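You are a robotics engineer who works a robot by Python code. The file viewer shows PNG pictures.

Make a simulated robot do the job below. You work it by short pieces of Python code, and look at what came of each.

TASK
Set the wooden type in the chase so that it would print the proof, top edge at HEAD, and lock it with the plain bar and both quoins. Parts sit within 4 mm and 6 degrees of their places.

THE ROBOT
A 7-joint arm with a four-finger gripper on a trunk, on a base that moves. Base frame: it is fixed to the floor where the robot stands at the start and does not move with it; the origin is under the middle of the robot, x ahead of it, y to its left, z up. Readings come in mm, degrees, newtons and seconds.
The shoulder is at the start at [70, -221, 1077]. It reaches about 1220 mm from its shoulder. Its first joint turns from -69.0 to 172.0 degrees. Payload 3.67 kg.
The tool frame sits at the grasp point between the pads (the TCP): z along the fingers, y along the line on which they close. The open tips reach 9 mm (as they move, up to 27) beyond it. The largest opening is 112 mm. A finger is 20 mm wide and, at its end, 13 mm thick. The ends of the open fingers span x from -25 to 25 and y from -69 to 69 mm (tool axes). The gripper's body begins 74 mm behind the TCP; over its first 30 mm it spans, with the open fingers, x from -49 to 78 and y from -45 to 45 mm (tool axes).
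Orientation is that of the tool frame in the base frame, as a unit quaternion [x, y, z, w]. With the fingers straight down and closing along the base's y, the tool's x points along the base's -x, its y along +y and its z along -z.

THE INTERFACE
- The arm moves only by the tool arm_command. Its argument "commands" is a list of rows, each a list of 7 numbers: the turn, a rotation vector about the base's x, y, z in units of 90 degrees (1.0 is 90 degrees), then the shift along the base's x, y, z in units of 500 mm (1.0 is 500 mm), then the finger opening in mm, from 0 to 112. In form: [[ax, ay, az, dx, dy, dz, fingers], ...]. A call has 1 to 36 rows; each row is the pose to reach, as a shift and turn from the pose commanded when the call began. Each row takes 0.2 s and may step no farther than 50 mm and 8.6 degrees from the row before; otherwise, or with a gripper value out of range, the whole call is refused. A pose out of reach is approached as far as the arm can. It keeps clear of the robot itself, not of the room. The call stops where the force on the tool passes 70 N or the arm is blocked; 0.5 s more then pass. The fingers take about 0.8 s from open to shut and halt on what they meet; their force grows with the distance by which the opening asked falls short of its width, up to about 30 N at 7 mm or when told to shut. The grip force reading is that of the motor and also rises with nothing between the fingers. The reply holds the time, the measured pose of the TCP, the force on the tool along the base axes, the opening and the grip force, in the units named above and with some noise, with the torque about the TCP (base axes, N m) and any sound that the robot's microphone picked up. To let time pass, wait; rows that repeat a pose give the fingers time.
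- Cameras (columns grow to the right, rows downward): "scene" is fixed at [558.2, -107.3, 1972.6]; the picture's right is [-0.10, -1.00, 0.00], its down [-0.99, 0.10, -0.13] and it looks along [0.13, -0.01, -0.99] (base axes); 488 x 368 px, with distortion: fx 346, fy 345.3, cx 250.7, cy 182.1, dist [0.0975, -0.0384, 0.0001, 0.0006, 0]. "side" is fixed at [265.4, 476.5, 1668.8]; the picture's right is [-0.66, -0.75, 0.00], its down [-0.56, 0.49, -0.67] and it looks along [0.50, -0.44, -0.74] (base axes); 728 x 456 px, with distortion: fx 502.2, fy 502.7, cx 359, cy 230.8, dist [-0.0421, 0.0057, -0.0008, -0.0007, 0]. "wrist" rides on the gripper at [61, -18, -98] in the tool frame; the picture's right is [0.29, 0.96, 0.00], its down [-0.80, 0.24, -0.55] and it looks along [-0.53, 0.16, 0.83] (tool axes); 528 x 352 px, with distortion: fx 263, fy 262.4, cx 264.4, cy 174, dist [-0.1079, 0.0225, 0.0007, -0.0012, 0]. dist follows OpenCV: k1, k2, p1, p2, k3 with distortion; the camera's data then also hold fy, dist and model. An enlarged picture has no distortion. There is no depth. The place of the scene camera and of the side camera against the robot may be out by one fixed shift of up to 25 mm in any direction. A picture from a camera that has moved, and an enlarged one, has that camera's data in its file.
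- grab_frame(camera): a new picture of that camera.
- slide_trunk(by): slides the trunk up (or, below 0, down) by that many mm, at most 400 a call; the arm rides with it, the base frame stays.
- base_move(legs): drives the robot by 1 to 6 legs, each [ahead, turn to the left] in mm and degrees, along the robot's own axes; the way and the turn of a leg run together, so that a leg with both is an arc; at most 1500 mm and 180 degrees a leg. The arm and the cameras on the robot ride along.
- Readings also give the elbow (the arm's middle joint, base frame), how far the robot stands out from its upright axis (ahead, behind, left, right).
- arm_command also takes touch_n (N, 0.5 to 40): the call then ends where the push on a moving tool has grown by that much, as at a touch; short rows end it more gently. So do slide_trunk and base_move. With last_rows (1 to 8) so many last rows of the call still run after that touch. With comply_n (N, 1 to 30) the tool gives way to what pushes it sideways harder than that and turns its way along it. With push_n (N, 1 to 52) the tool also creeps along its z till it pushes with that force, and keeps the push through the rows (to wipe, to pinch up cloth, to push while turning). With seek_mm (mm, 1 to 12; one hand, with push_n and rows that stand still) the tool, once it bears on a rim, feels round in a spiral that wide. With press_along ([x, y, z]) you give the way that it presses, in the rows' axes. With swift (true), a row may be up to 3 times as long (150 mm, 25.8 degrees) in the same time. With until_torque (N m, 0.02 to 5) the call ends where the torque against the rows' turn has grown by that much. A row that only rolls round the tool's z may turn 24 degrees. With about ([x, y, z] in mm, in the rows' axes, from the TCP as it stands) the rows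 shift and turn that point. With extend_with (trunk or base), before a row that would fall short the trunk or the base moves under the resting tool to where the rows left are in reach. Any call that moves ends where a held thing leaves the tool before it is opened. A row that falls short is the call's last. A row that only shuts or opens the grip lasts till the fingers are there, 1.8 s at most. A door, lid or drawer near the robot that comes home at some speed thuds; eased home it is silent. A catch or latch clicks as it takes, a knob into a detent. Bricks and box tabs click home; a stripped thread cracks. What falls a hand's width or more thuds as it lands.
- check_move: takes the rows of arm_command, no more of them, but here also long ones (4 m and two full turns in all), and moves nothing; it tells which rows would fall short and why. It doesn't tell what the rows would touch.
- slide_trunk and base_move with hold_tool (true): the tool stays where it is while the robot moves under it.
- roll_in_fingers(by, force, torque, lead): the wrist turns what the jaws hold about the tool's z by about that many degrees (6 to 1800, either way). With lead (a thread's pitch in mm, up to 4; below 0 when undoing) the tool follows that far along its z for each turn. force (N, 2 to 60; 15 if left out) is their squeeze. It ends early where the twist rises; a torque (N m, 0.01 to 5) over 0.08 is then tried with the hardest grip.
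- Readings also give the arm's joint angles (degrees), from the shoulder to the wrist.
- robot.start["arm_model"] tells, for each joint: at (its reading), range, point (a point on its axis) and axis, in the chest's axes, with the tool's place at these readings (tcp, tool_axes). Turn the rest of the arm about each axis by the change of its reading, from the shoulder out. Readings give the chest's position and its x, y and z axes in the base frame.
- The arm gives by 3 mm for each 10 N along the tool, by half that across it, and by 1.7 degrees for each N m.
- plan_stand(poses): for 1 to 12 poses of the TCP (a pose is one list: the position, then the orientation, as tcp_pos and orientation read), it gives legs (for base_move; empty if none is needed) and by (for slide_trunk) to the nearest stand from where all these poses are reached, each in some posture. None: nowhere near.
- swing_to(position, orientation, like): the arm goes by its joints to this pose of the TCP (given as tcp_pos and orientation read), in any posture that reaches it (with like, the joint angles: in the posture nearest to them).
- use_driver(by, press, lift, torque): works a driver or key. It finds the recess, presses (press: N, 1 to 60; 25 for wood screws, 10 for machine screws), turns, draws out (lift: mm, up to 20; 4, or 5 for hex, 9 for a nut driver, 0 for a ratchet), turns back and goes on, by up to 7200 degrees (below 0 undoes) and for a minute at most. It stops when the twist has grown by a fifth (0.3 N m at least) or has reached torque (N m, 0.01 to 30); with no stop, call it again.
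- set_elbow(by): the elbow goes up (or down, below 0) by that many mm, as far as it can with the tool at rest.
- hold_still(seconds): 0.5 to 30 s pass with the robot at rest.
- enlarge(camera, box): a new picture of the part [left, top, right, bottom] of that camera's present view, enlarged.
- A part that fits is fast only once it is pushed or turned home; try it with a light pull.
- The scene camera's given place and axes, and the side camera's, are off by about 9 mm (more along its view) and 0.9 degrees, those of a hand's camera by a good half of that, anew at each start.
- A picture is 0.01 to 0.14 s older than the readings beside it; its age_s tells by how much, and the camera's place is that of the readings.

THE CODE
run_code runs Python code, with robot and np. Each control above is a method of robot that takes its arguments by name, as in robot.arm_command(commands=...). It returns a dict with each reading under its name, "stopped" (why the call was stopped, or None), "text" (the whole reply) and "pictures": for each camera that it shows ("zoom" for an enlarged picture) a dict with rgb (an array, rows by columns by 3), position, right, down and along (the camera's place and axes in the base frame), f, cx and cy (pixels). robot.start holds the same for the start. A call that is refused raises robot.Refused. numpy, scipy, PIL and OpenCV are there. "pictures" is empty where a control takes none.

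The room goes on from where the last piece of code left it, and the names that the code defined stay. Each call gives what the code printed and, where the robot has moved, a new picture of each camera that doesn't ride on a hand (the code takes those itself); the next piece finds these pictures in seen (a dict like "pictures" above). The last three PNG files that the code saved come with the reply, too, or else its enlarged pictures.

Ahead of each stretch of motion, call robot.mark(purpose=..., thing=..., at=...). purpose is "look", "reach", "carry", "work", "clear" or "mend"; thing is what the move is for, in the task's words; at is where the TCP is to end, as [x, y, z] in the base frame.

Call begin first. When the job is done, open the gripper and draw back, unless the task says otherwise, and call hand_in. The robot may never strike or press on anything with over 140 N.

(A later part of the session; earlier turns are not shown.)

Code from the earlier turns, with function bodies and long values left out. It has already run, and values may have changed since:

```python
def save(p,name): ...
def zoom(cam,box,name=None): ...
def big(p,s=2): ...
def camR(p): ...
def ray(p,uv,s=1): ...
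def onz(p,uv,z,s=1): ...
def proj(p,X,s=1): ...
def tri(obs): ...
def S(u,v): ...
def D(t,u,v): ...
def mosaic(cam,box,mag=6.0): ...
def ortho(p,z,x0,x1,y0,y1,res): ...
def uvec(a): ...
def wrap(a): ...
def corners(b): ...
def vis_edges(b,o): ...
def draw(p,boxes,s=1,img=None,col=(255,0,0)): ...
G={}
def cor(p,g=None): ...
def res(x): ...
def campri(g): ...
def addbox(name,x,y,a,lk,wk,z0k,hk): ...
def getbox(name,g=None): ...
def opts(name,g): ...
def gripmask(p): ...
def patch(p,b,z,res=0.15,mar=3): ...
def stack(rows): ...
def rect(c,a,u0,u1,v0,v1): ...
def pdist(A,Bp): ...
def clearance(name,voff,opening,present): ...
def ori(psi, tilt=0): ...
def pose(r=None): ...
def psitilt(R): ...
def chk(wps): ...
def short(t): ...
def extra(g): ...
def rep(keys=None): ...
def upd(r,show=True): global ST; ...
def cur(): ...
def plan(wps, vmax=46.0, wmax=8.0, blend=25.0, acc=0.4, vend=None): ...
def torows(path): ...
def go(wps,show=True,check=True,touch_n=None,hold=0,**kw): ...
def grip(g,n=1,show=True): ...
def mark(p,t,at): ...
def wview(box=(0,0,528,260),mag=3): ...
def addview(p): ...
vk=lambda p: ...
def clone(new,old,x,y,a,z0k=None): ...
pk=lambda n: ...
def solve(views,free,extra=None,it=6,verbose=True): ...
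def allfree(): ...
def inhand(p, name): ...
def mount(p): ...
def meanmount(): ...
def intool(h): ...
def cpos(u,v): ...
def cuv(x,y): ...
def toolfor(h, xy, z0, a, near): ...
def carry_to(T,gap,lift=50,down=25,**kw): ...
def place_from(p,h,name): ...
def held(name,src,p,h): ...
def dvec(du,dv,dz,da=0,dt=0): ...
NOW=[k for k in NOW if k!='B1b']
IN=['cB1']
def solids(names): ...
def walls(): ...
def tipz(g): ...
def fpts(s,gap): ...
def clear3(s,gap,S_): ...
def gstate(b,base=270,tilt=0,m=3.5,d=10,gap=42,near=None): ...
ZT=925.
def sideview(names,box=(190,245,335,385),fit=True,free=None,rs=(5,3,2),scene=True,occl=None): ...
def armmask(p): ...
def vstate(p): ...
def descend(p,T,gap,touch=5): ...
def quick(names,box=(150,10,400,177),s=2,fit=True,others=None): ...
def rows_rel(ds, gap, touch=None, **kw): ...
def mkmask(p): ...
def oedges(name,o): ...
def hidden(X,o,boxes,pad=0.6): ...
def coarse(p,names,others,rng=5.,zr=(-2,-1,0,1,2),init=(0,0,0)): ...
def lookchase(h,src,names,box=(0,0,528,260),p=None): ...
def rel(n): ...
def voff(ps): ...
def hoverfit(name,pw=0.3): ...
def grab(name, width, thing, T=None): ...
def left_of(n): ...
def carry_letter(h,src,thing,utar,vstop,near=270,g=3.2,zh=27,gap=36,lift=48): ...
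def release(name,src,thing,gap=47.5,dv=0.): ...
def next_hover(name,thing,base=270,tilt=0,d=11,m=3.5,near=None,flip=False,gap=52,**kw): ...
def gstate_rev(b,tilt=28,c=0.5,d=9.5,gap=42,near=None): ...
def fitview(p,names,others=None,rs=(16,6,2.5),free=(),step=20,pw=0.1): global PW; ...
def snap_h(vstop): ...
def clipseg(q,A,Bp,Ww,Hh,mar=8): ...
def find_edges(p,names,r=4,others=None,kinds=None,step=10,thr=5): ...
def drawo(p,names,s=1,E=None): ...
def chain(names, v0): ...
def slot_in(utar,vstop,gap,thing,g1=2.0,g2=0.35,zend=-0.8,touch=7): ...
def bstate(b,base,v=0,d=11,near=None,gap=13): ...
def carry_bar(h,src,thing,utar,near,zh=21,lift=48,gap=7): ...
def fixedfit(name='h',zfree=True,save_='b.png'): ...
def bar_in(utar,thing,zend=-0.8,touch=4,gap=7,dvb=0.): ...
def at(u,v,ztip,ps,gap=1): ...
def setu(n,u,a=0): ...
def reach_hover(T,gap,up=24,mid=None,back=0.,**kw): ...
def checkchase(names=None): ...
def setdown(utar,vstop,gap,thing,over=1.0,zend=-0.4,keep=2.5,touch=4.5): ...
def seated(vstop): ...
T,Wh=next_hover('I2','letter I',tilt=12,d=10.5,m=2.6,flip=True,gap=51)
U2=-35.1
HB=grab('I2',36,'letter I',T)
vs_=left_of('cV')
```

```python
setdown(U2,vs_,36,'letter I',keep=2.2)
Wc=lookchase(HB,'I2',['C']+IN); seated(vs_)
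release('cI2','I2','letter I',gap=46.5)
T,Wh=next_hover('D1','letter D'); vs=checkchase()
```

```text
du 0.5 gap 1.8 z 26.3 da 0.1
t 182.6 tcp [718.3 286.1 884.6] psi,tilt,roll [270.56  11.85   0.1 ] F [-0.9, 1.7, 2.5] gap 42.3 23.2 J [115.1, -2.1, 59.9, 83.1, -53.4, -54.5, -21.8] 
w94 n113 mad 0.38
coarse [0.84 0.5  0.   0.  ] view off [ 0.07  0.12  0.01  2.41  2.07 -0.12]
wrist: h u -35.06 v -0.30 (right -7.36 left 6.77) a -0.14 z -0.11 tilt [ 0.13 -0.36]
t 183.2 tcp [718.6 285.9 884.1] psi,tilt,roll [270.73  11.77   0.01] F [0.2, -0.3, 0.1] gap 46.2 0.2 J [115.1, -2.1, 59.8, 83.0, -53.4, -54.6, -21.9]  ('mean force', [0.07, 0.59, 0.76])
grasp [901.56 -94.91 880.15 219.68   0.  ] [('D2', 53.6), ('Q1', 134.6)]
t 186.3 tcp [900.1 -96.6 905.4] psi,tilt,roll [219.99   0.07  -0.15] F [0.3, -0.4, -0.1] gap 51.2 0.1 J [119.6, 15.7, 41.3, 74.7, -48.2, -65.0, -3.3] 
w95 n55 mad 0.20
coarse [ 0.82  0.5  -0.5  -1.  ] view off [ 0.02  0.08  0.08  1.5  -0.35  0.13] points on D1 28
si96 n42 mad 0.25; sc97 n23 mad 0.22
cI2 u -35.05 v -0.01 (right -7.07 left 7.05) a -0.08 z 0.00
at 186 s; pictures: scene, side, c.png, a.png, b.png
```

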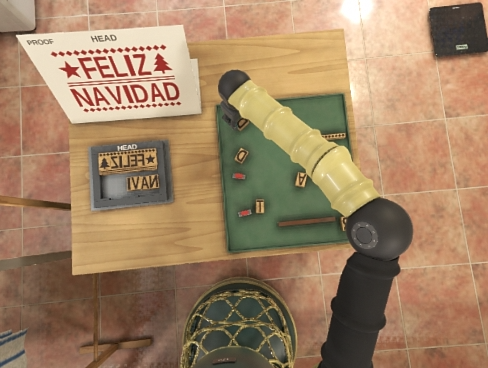

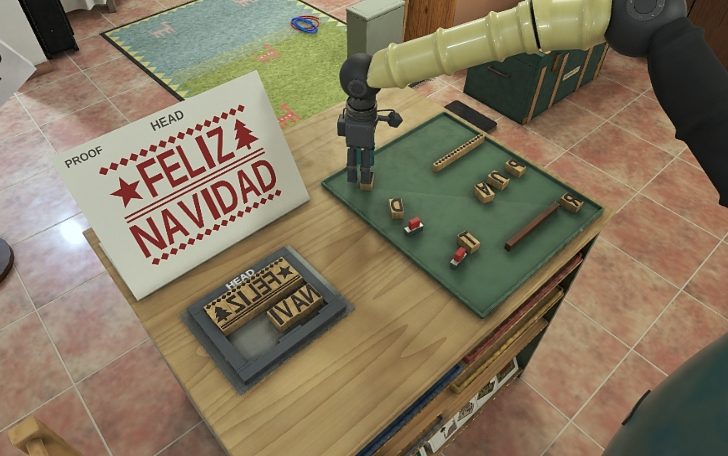

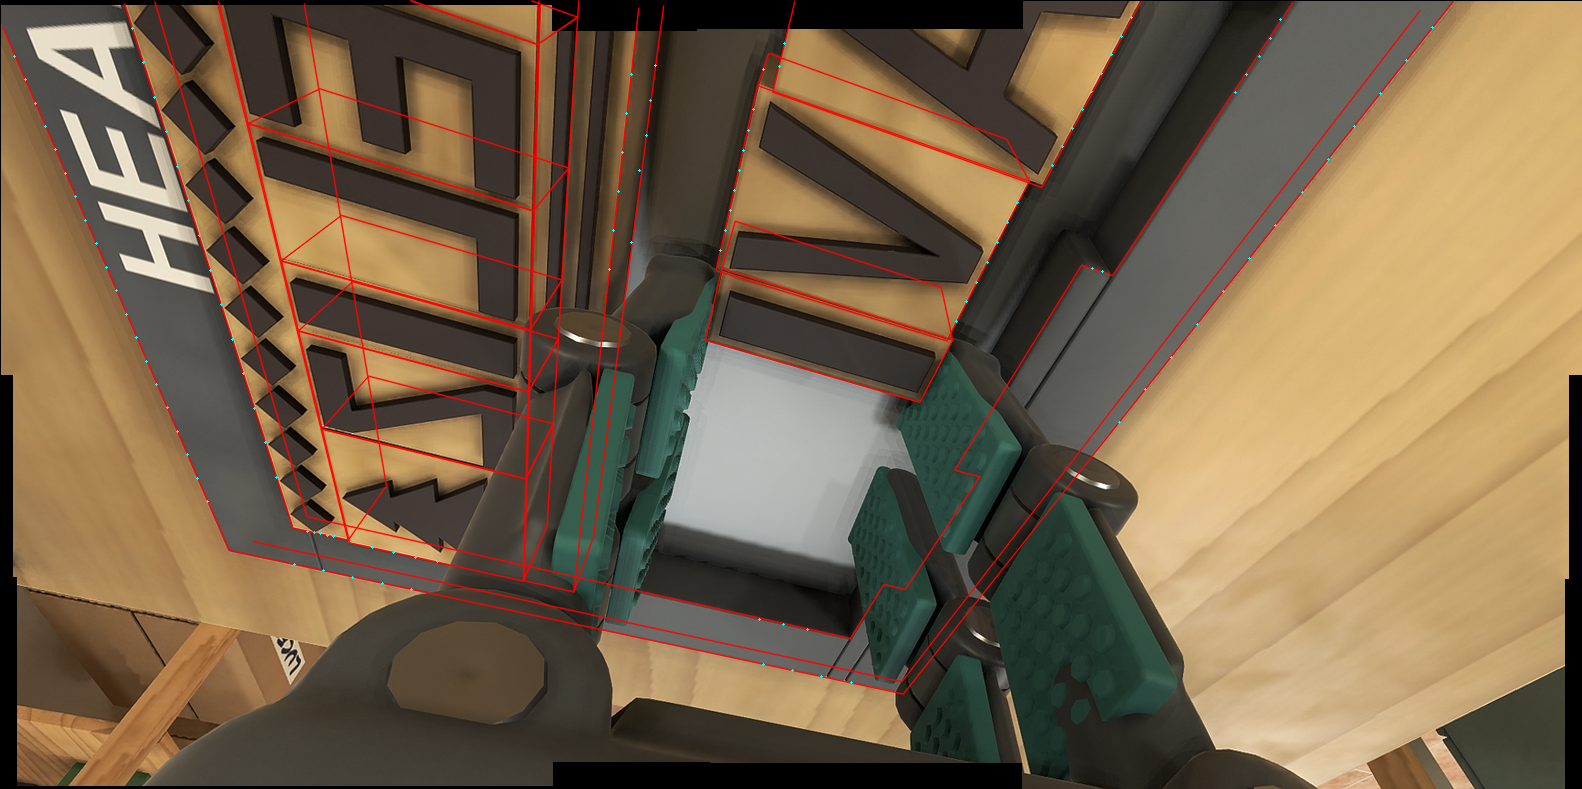

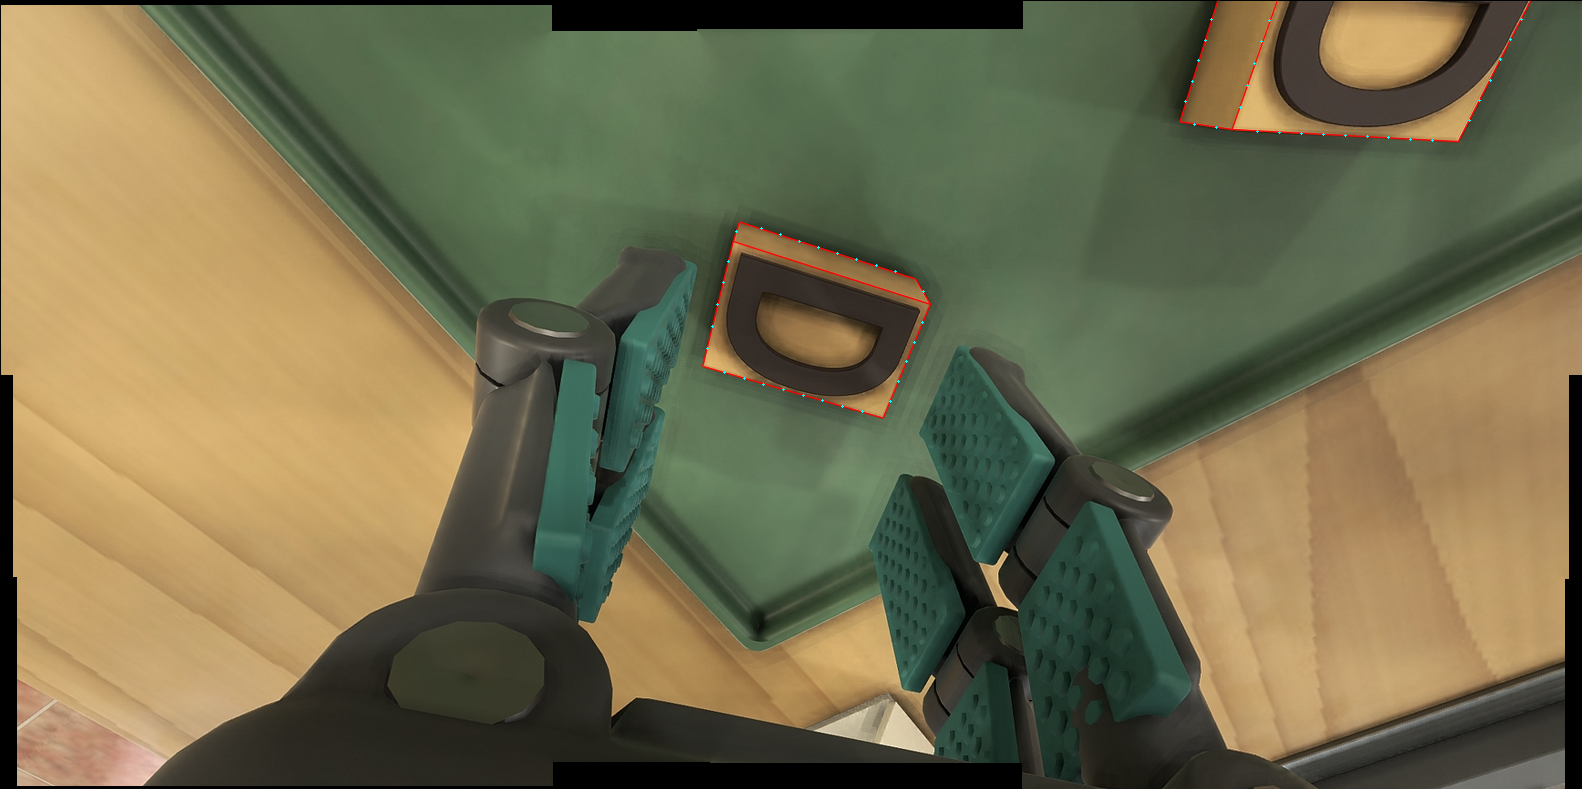

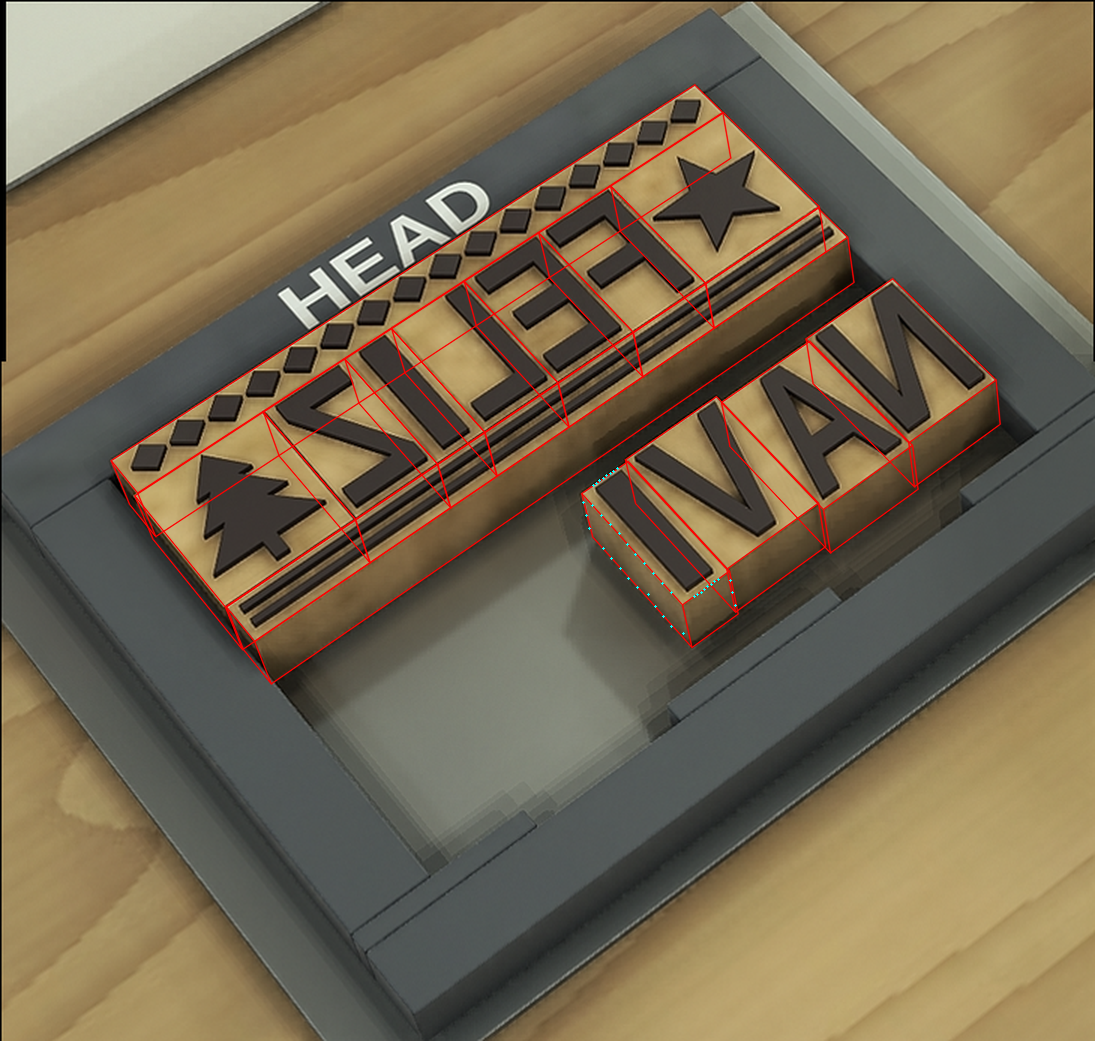

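```python
mark('reach','letter D',T); descend(Wh,T,52); HB=grab('D1',36,'letter D',T)
vs_=left_of('cI2'); Wc=carry_letter(HB,'D1','letter D',U2,vs_,g=3.8)
```

```text
delta [  1.21   1.21 -24.53  -0.11  -0.14]
t 188.0 tcp [901.8 -93.8 879.1] psi,tilt,roll [219.41   0.18  -0.19] F [1.1, -0.3, -0.5] gap 51.2 0.0 J [117.7, 15.5, 41.2, 74.4, -49.2, -63.7, -2.4] 
w98 n51 mad 0.28
before closing: points 38 off [ 1.26  0.1  -1.07 -0.18 -0.1 ]
t 188.8 tcp [901.5 -94.3 879.4] psi,tilt,roll [219.41   0.18  -0.19] F [-0.4, 0.7, 0.8] gap 42.2 23.8 J [117.7, 15.6, 41.2, 74.4, -49.1, -63.7, -2.4]  ('mean force', [-0.29, 0.23, 0.59])
w99 n13 mad 0.07
w99 n41 mad 0.37
moved [-0.08 -0.37 -0.11] in tool [15.79  0.98 34.33]
target [717.53 308.11 904.7  270.73  -0.05] roll -0.12
t 192.1 tcp [718.9 306.1 903.6] psi,tilt,roll [270.89  -0.08   0.08] F [0.7, -0.5, 0.0] gap 42.2 22.8 J [117.4, -9.9, 58.5, 74.9, -51.1, -66.9, -22.3] 
w100 n141 mad 0.30
coarse [ 0.8  1.5  1.  -1. ] view off [ 0.13  0.18  0.09  2.85  2.59 -0.31]
wrist: h u -34.87 v 21.26 (right 7.76 left 34.76) a 0.06 z 26.55 tilt [-0.17 -0.16]
at 192 s; pictures: scene, side, c.png, a.png
```

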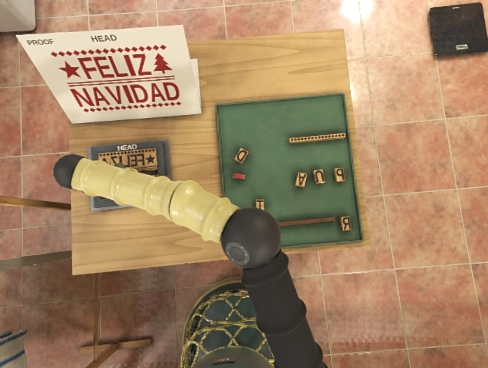

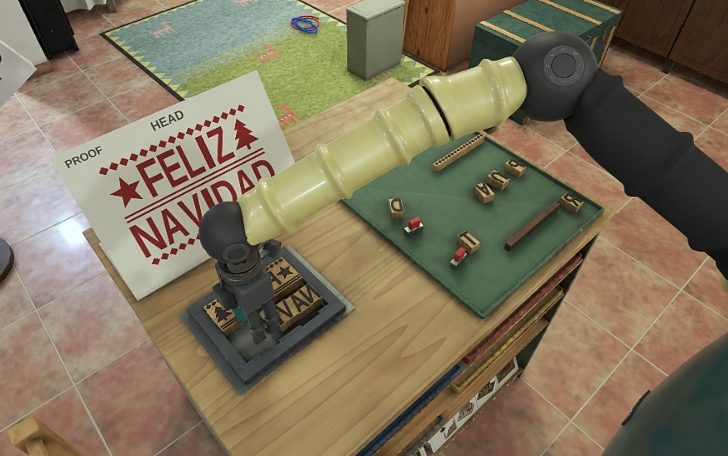

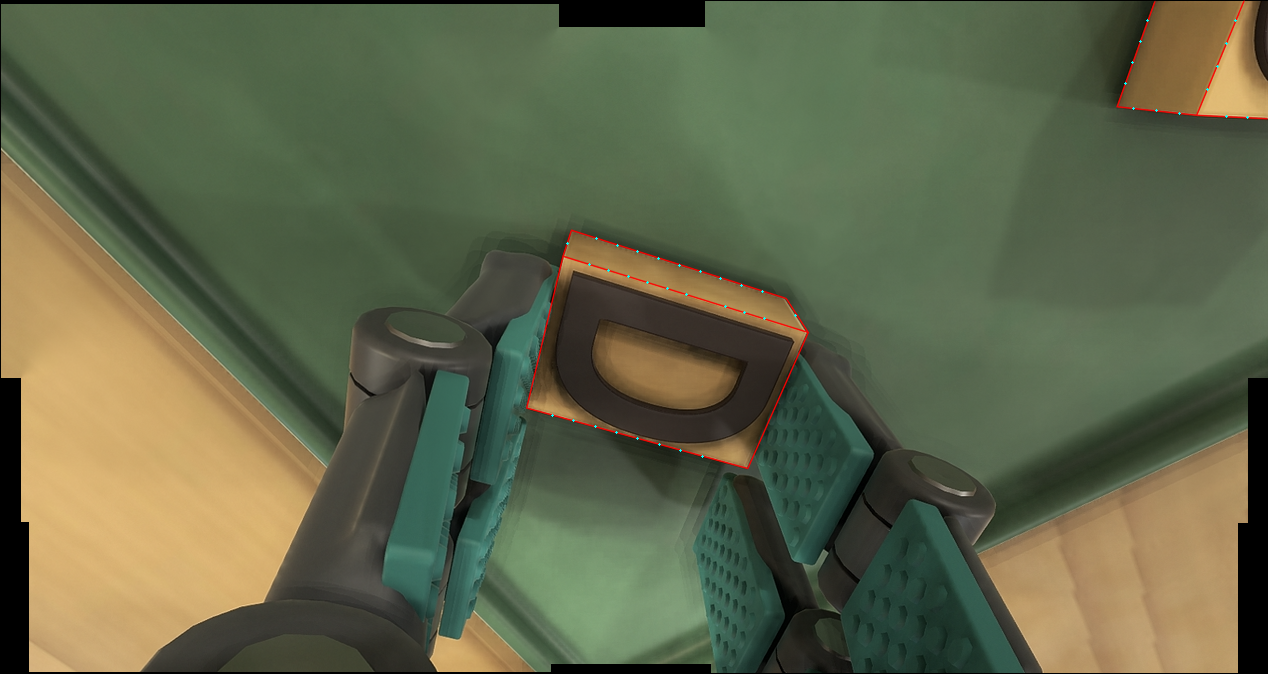

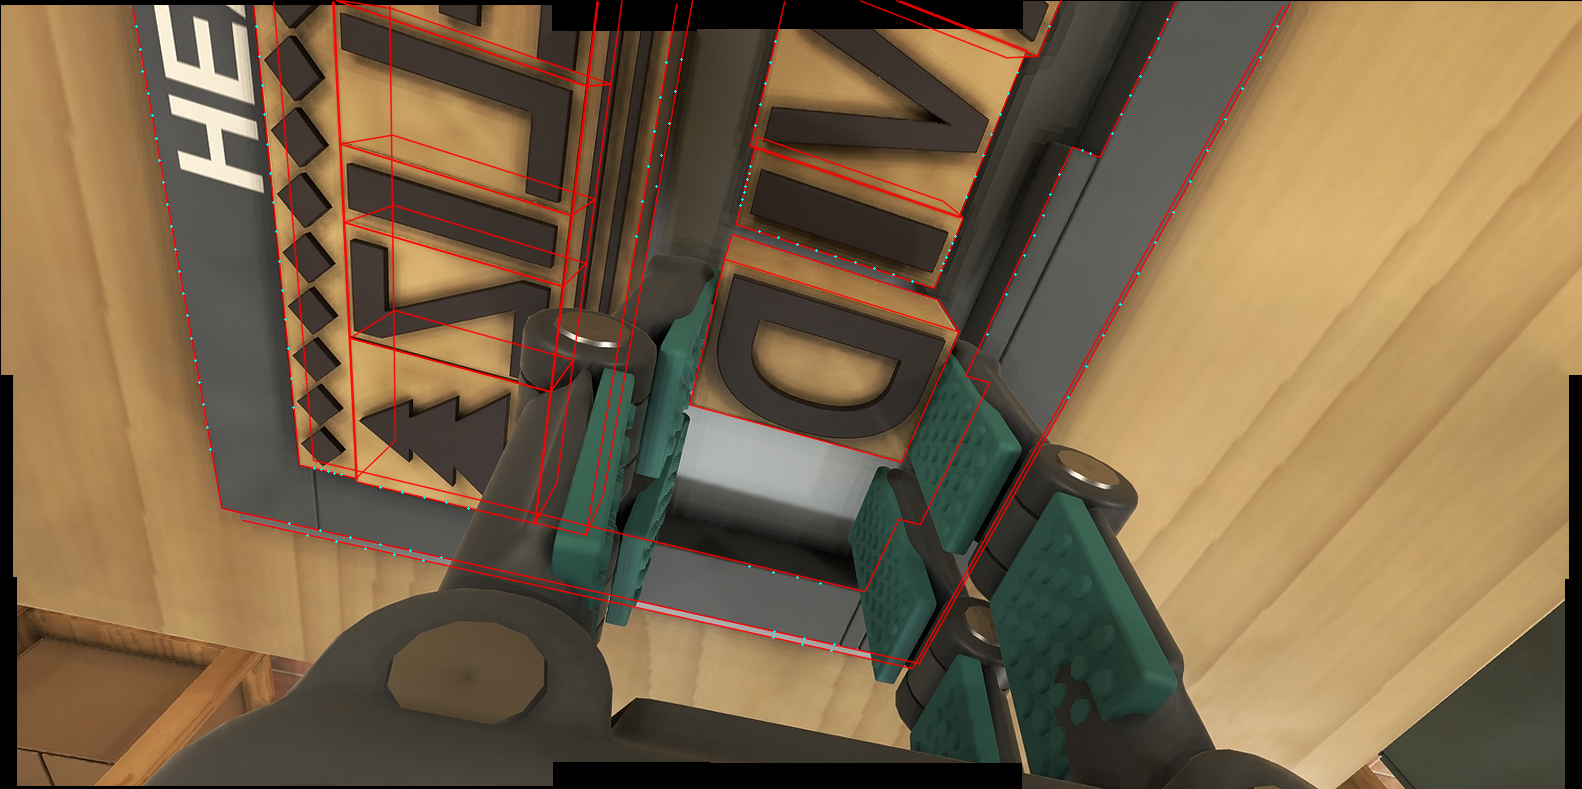

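```python
setdown(U2,vs_,36,'letter D',keep=2.2); Wc=lookchase(HB,'D1',['C']+IN)
```

```text
du -0.2 gap 0.7 z 26.5 da -0.1
t 194.0 tcp [718.4 306.9 878.4] psi,tilt,roll [270.81  -0.16   0.  ] F [0.2, 1.7, 2.3] gap 42.2 23.1 J [116.2, -10.5, 57.1, 75.4, -51.6, -64.8, -21.9] 
w101 n134 mad 0.37
coarse [0.9 1.5 0.5 1. ] view off [0.09 0.11 0.01 3.44 2.37 1.  ]
wrist: h u -35.72 v 21.80 (right 8.31 left 35.30) a 0.06 z 0.36 tilt [-0.05 -0.1 ]
at 194 s; pictures: scene, side, a.png
```

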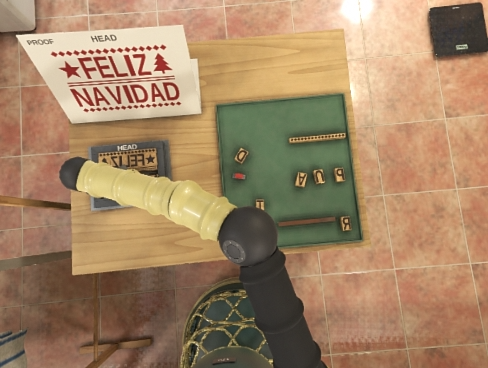

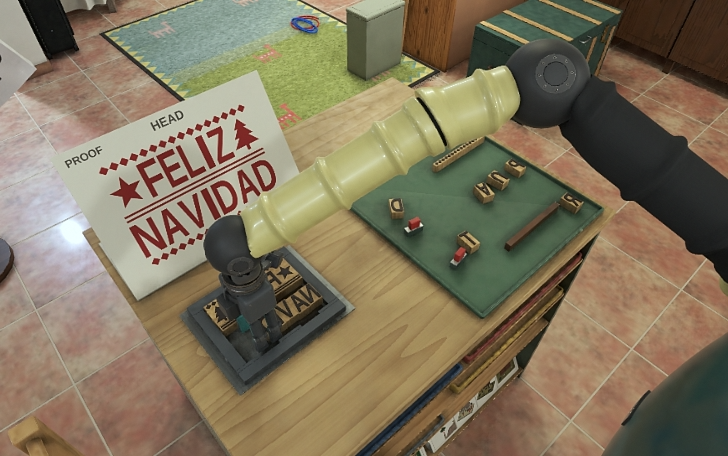

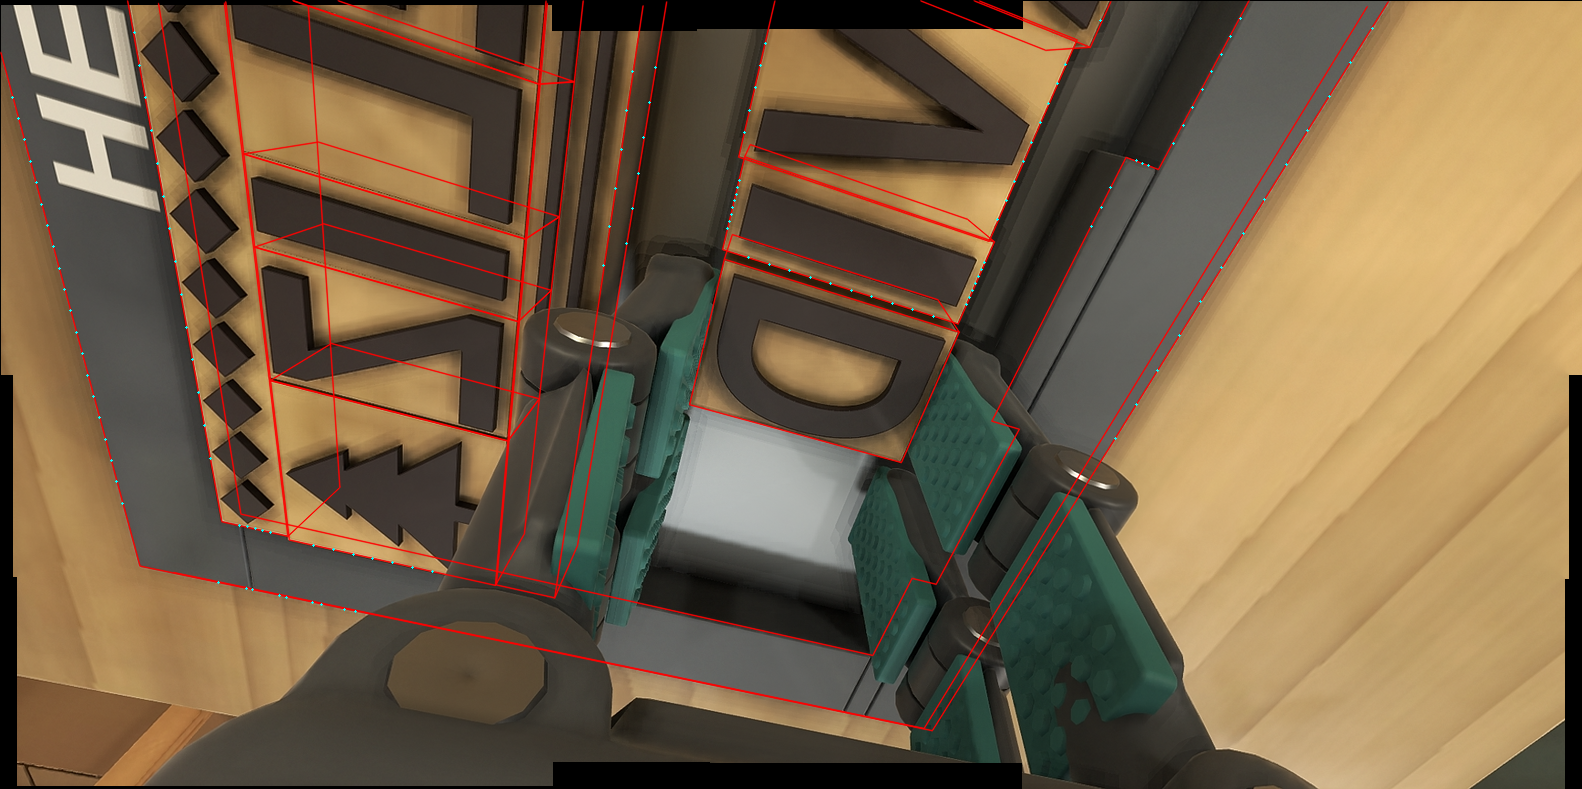

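```python
mark('work','letter D',cur()+dvec(0.3,-2.6,0.3))
rows_rel([(0.2,-1.5,0.4),(0.3,-2.6,0.3)],36,4); Wc=lookchase(HB,'D1',['C']+IN)
```

```text
t 194.6 tcp [718.5 305.8 878.9] psi,tilt,roll [270.81  -0.     0.  ] F [0.7, 2.8, 3.3] gap 42.2 23.4 J [115.7, -10.0, 57.6, 75.6, -52.6, -65.0, -21.4] 
w102 n125 mad 0.41
coarse [ 0.88  2.   -1.    1.  ] view off [0.11 0.1  0.01 3.79 1.45 1.12]
wrist: h u -35.55 v 19.48 (right 5.98 left 32.98) a 0.15 z 0.43 tilt [-0. -0.]
at 195 s; pictures: scene, side, a.png
```

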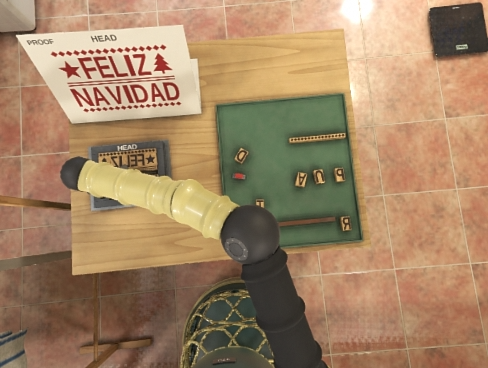

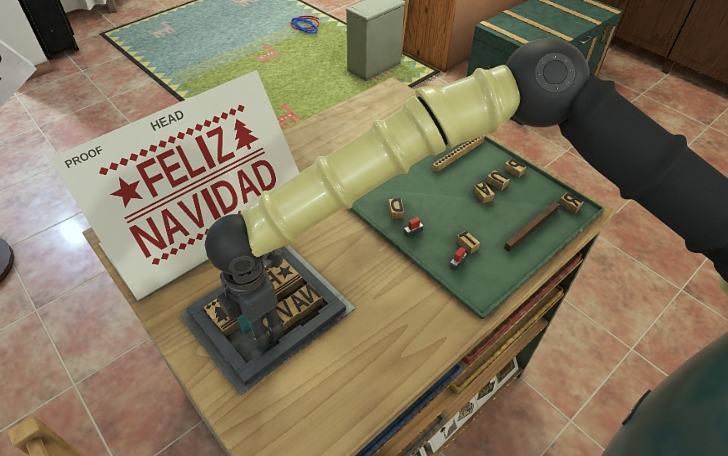

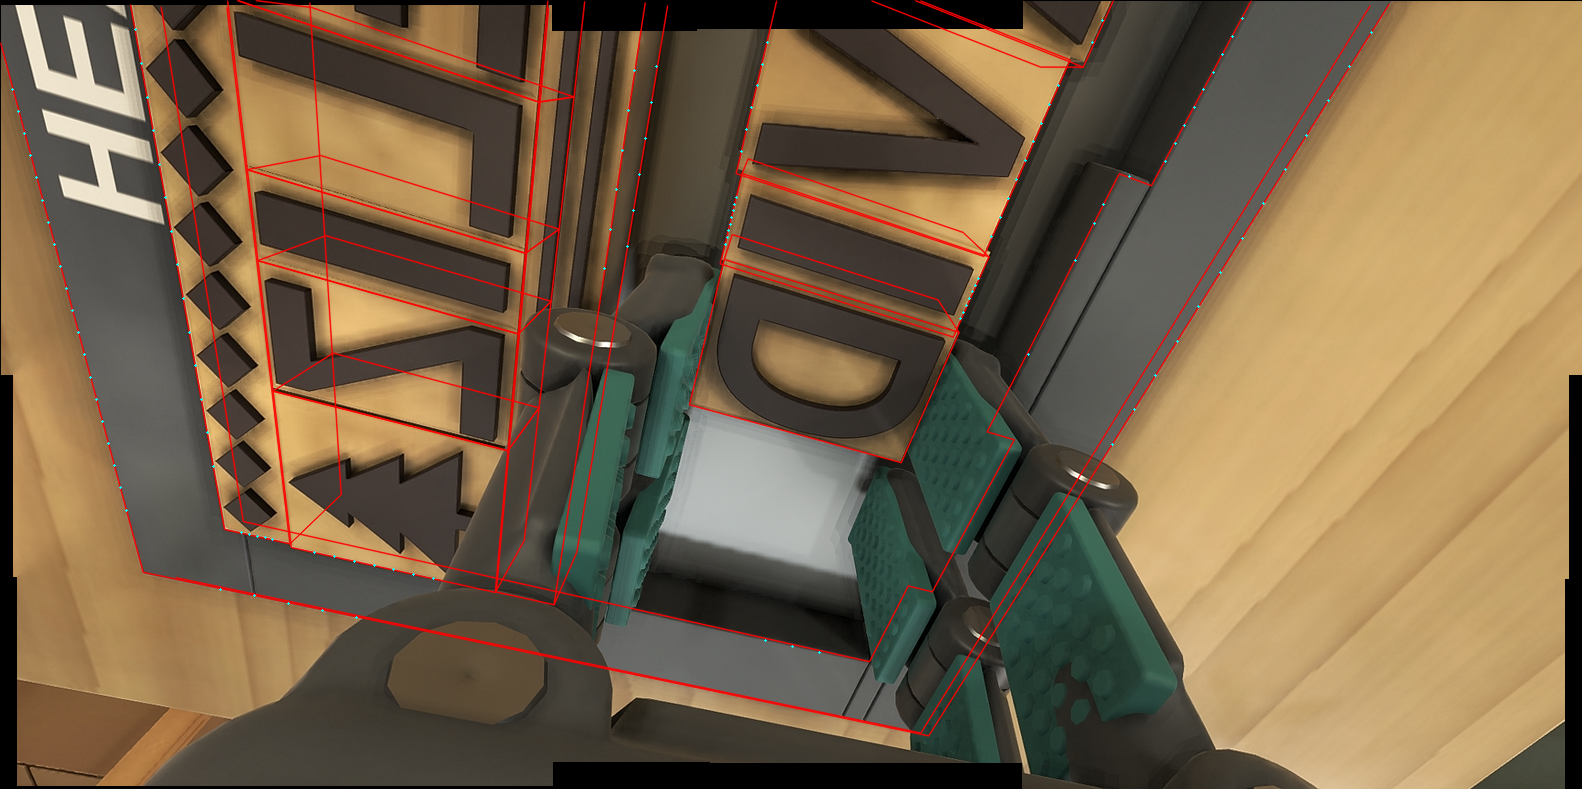

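```python
for n in NOW: 
    b=getbox(n); print(n,{k:round(float(b[k]),1) for k in b if k in('x','y','a','w','l','z0','z1')})
b=getbox('A2')
for base in (270,90):
  for tilt,d in ((0,11),(12,10),(18,10),(24,10)):
    T_=gstate(b,base,tilt,d=d); print(base,tilt,T_,clear3(T_,52,solids([k for k in NOW if k!='A2'])))
print([ (j['range']) for j in robot.start['arm_model']['joints']] if 'joints' in robot.start['arm_model'] else robot.start['arm_model'])
```

```text
D2 {'x': 780.0, 'y': -92.6, 'a': -36.0, 'l': 42.4, 'w': 27.0, 'z0': 844.4, 'z1': 864.7}
A2 {'x': 684.7, 'y': -277.3, 'a': 162.7, 'l': 42.4, 'w': 28.1, 'z0': 844.4, 'z1': 864.7}
T {'x': 611.5, 'y': -137.6, 'a': -4.7, 'l': 42.4, 'w': 24.1, 'z0': 844.4, 'z1': 864.7}
U {'x': 689.4, 'y': -335.4, 'a': -175.1, 'l': 42.4, 'w': 27.3, 'z0': 844.4, 'z1': 864.7}
P {'x': 689.6, 'y': -401.5, 'a': 2.1, 'l': 42.4, 'w': 25.2, 'z0': 844.4, 'z1': 864.7}
R {'x': 533.5, 'y': -401.6, 'a': 2.0, 'l': 42.4, 'w': 26.3, 'z0': 844.4, 'z1': 864.7}
B2 {'x': 816.2, 'y': -343.5, 'a': 0.0, 'l': 12.9, 'w': 179.8, 'z0': 844.4, 'z1': 864.7}
bar {'x': 549.7, 'y': -279.9, 'a': 0.5, 'l': 12.5, 'w': 180.0, 'z0': 844.4, 'z1': 862.6}
Q1 {'x': 712.9, 'y': -79.2, 'a': -10.8, 'l': 14.1, 'w': 39.9, 'z0': 844.4, 'z1': 859.8}
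Q2 {'x': 593.9, 'y': -87.6, 'a': 8.5, 'l': 14.1, 'w': 39.9, 'z0': 844.4, 'z1': 859.8}
270 0 [ 679.4  -290.77  880.15   72.68    0.  ] [('U', -3.5), ('P', 61.6)]
270 12 [ 680.56 -287.02  885.77   72.68   12.  ] [('U', -1.7), ('P', 60.8)]
270 18 [ 681.23 -284.89  887.58   72.68   18.  ] [('U', 1.8), ('P', 61.4)]
270 24 [ 681.92 -282.68  889.03   72.68   24.  ] [('U', 6.0), ('P', 62.8)]
90 0 [ 681.3  -291.36  880.15  252.68    0.  ] [('U', -3.5), ('P', 61.6)]
90 12 [ 682.47 -287.62  885.77  252.68  -12.  ] [('U', -1.7), ('P', 60.8)]
90 18 [ 683.14 -285.49  887.58  252.68  -18.  ] [('U', 1.8), ('P', 61.4)]
90 24 [ 683.83 -283.27  889.03  252.68  -24.  ] [('U', 6.0), ('P', 62.8)]
{'at': [169.6, -1.6, -44.75, 114.03, 9.75, -60.0, -49.04], 'range': [[-66.0, 170.0], [-23.0, 147.0], [-147.0, 147.0], [2.0, 144.0], [-164.0, 164.0], [-115.0, 115.0], [-172.0, 172.0]], 'point': [[69.9, -135.7, 0.1], [69.9, -221.0, 0.2], [98.0, -216.6, 153.6], [189.4, -232.1, 507.5], [293.0, -342.1, 461.9], [478.3, -555.7, 298.9], [478.4, -555.7, 243.9]], 'axis': [[0.0, -1.0, 0.0004], [0.9836, -0.0001, -0.1805], [0.1804, 0.0282, 0.9832], [0.6889, 0.7098, -0.1468], [0.5677, -0.6543, -0.4996], [-0.7553, -0.6554, 0.0001], [0.0001, -0.0004, -1.0]], 'slides': [False, False, False, False, False, False, False], 'tcp': [478.4, -555.8, 77.4], 'tool_axes': [[-1.0, 0.0001, -0.0001], [0.0001, 1.0, -0.0004], [0.0001, -0.0004, -1.0]]}
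at 195 s; pictures: none, as the robot has not moved
```

```python
print(ZT)
T_=gstate(getbox('A2'),270,24,d=10)
s=cur(); Tc=np.r_[cpos(U2,55),905,270.7,24]
pts=[s,s+[0,0,55,0,0]]+[ (s+[0,0,55,0,0])*(1-f)+(T_+[0,0,50,0,0])*f for f in np.linspace(0,1,6)[1:]]+[T_,T_+[0,0,50,0,0]]+[(T_+[0,0,50,0,0])*(1-f)+Tc*f for f in np.linspace(0,1,6)[1:]]
path=np.array([np.r_[p,52] for p in pts[1:]])
try:
    rows=torows(path); print(robot.check_move(commands=rows)['text'])
except Exception as e: print(e)
```

```text
925.0
every row is in reach
at 195 s; pictures: scene, side
```

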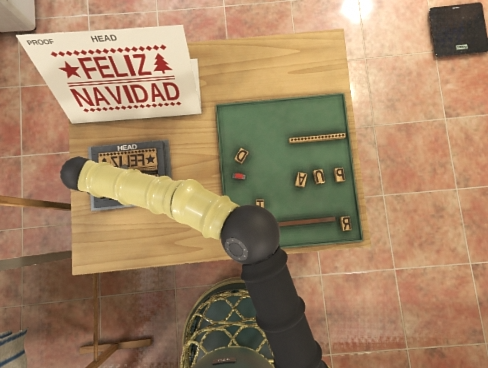

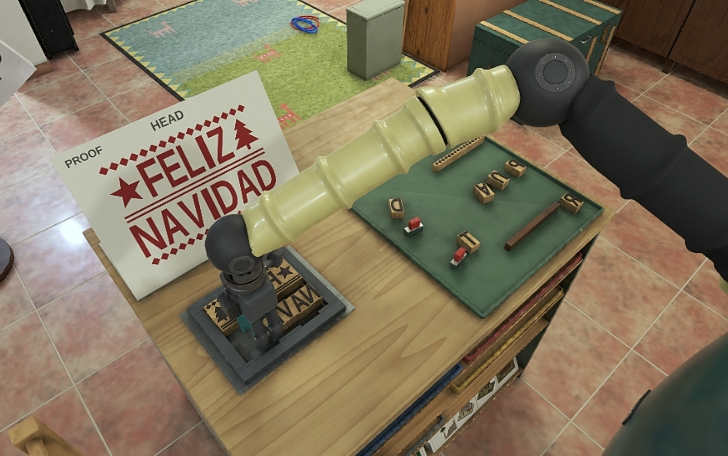

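```python
seated(vs_); release('cD1','D1','letter D',gap=46.5)
T,Wh=next_hover('A2','letter A',tilt=24,d=10); vs=checkchase()
```

```text
t 195.8 tcp [719.  306.  878.7] psi,tilt,roll [270.73   0.     0.16] F [-1.1, -0.7, 0.1] gap 46.5 0.1 J [115.7, -10.1, 57.6, 75.5, -52.5, -65.1, -21.5]  ('mean force', [0.12, 0.63, 0.24])
grasp [ 681.92 -282.68  889.03   72.68   24.  ] [('U', 6.0), ('P', 62.8)]
t 202.2 tcp [ 683.1 -289.2  910.5] psi,tilt,roll [73.24 23.67 -0.05] F [-0.3, 0.3, 0.3] gap 51.3 0.0 J [144.3, -10.2, -6.1, 109.2, -15.5, -43.9, 119.0] 
w103 n169 mad 0.37
coarse [ 0.79 -0.5  -0.5   0.  ] view off [-0.1  -0.01 -0.02 -1.68  2.48  0.56] points on A2 40
si104 n43 mad 0.16; sc105 n23 mad 0.30
cD1 u -35.35 v 20.50 (right 7.00 left 34.00) a 0.11 z 0.00
at 202 s; pictures: scene, side, a.png, b.png
```

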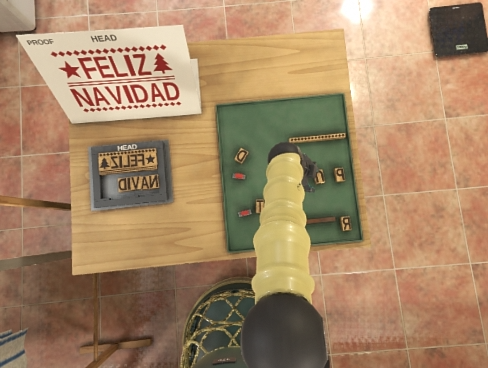

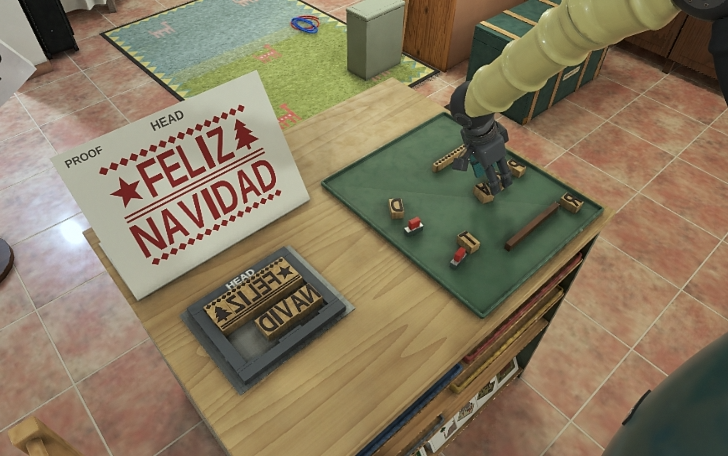

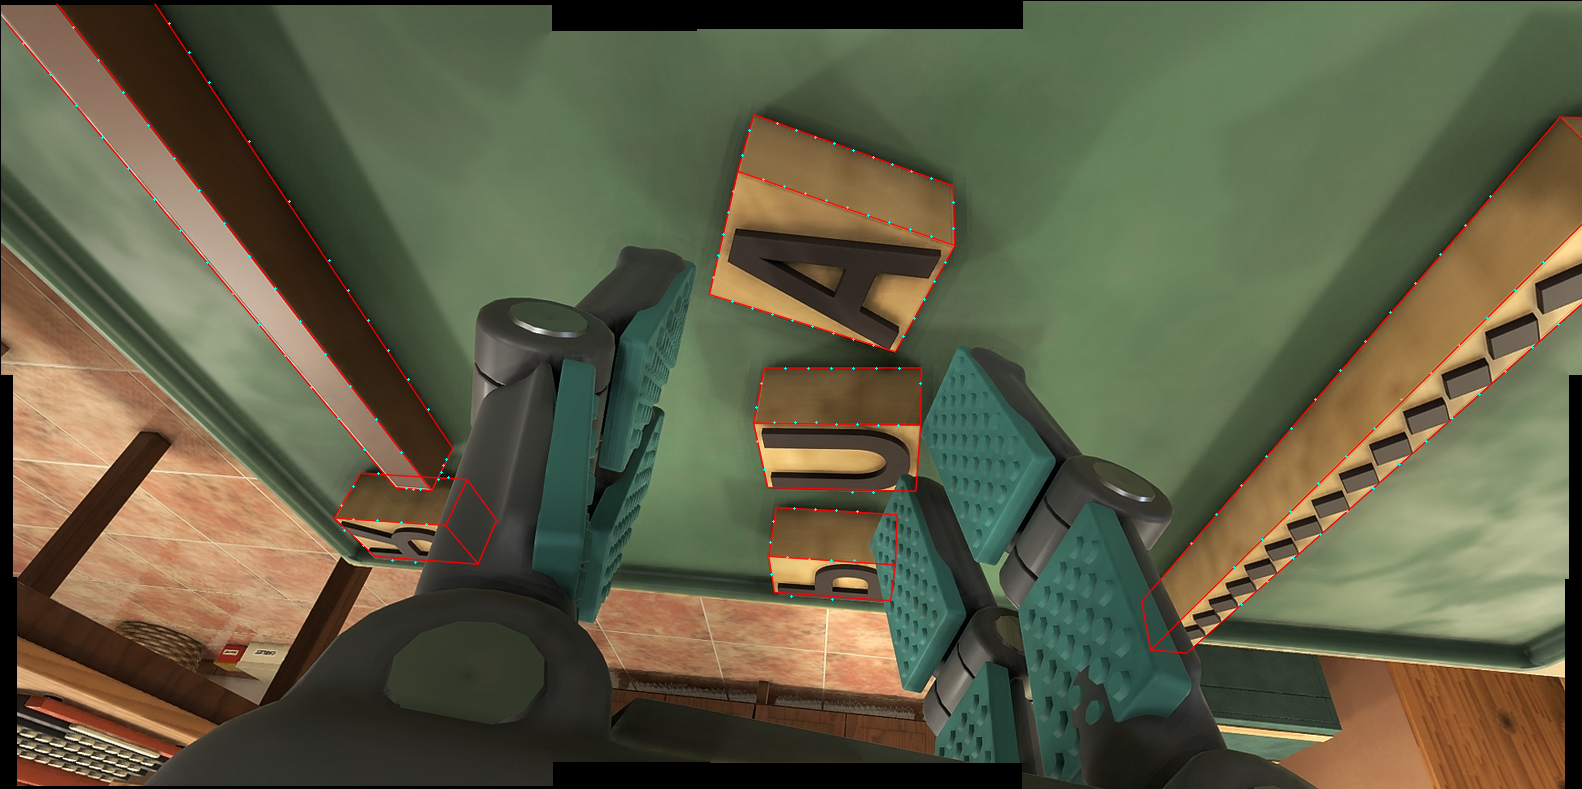

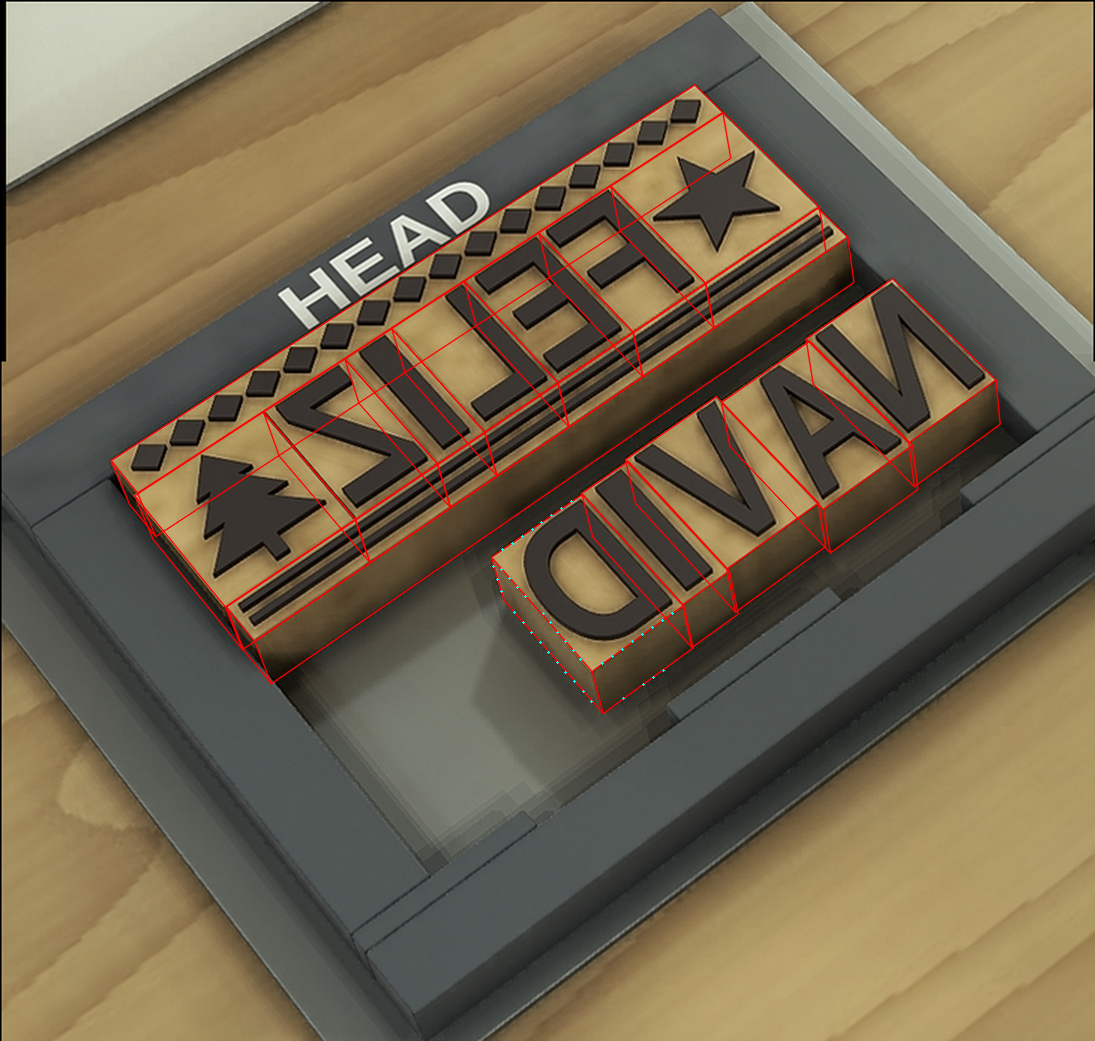

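```python
mark('reach','letter A',T); descend(Wh,T,52); HB=grab('A2',36,'letter A',T)
vs_=left_of('cD1'); print(vs_); Wc=carry_letter(HB,'A2','letter A',U2,vs_,g=3.8)
```

```text
delta [ -0.67   4.29 -21.15  -0.45   0.47]
t 203.7 tcp [ 682.1 -282.2  890.6] psi,tilt,roll [72.75 24.18  0.11] F [0.3, -0.2, 0.3] gap 51.3 0.0 J [142.5, -11.4, -6.3, 109.3, -14.9, -42.5, 120.2] 
w106 n150 mad 0.38
before closing: points 44 off [-0.01  1.16  1.51 -0.07  0.05]
t 204.5 tcp [ 681.7 -282.4  890.5] psi,tilt,roll [72.75 24.18  0.11] F [-0.6, 0.1, 1.4] gap 42.3 23.7 J [142.5, -11.4, -6.3, 109.3, -14.9, -42.5, 120.1]  ('mean force', [0.04, 0.32, 0.66])
w107 n104 mad 0.38
w107 n138 mad 0.43
moved [-0.66 -0.1  -0.09] in tool [23.28  0.97 40.09]
33.998102667703066
target [717.3  324.73 916.49 270.75  24.01] roll -0.02
t 210.7 tcp [718.  322.7 916.2] psi,tilt,roll [270.17  24.5   -0.03] F [0.0, 0.2, -0.1] gap 42.3 23.3 J [111.9, 1.3, 66.4, 84.2, -55.5, -47.9, -20.9] 
w108 n123 mad 0.47
coarse [0.79 0.   0.   0.  ] view off [0.09 0.19 0.18 1.52 2.05 0.16]
wrist: h u -35.60 v 48.83 (right 34.80 left 62.87) a -0.71 z 26.11 tilt [0.22 0.23]
at 211 s; pictures: scene, side, c.png, a.png
```

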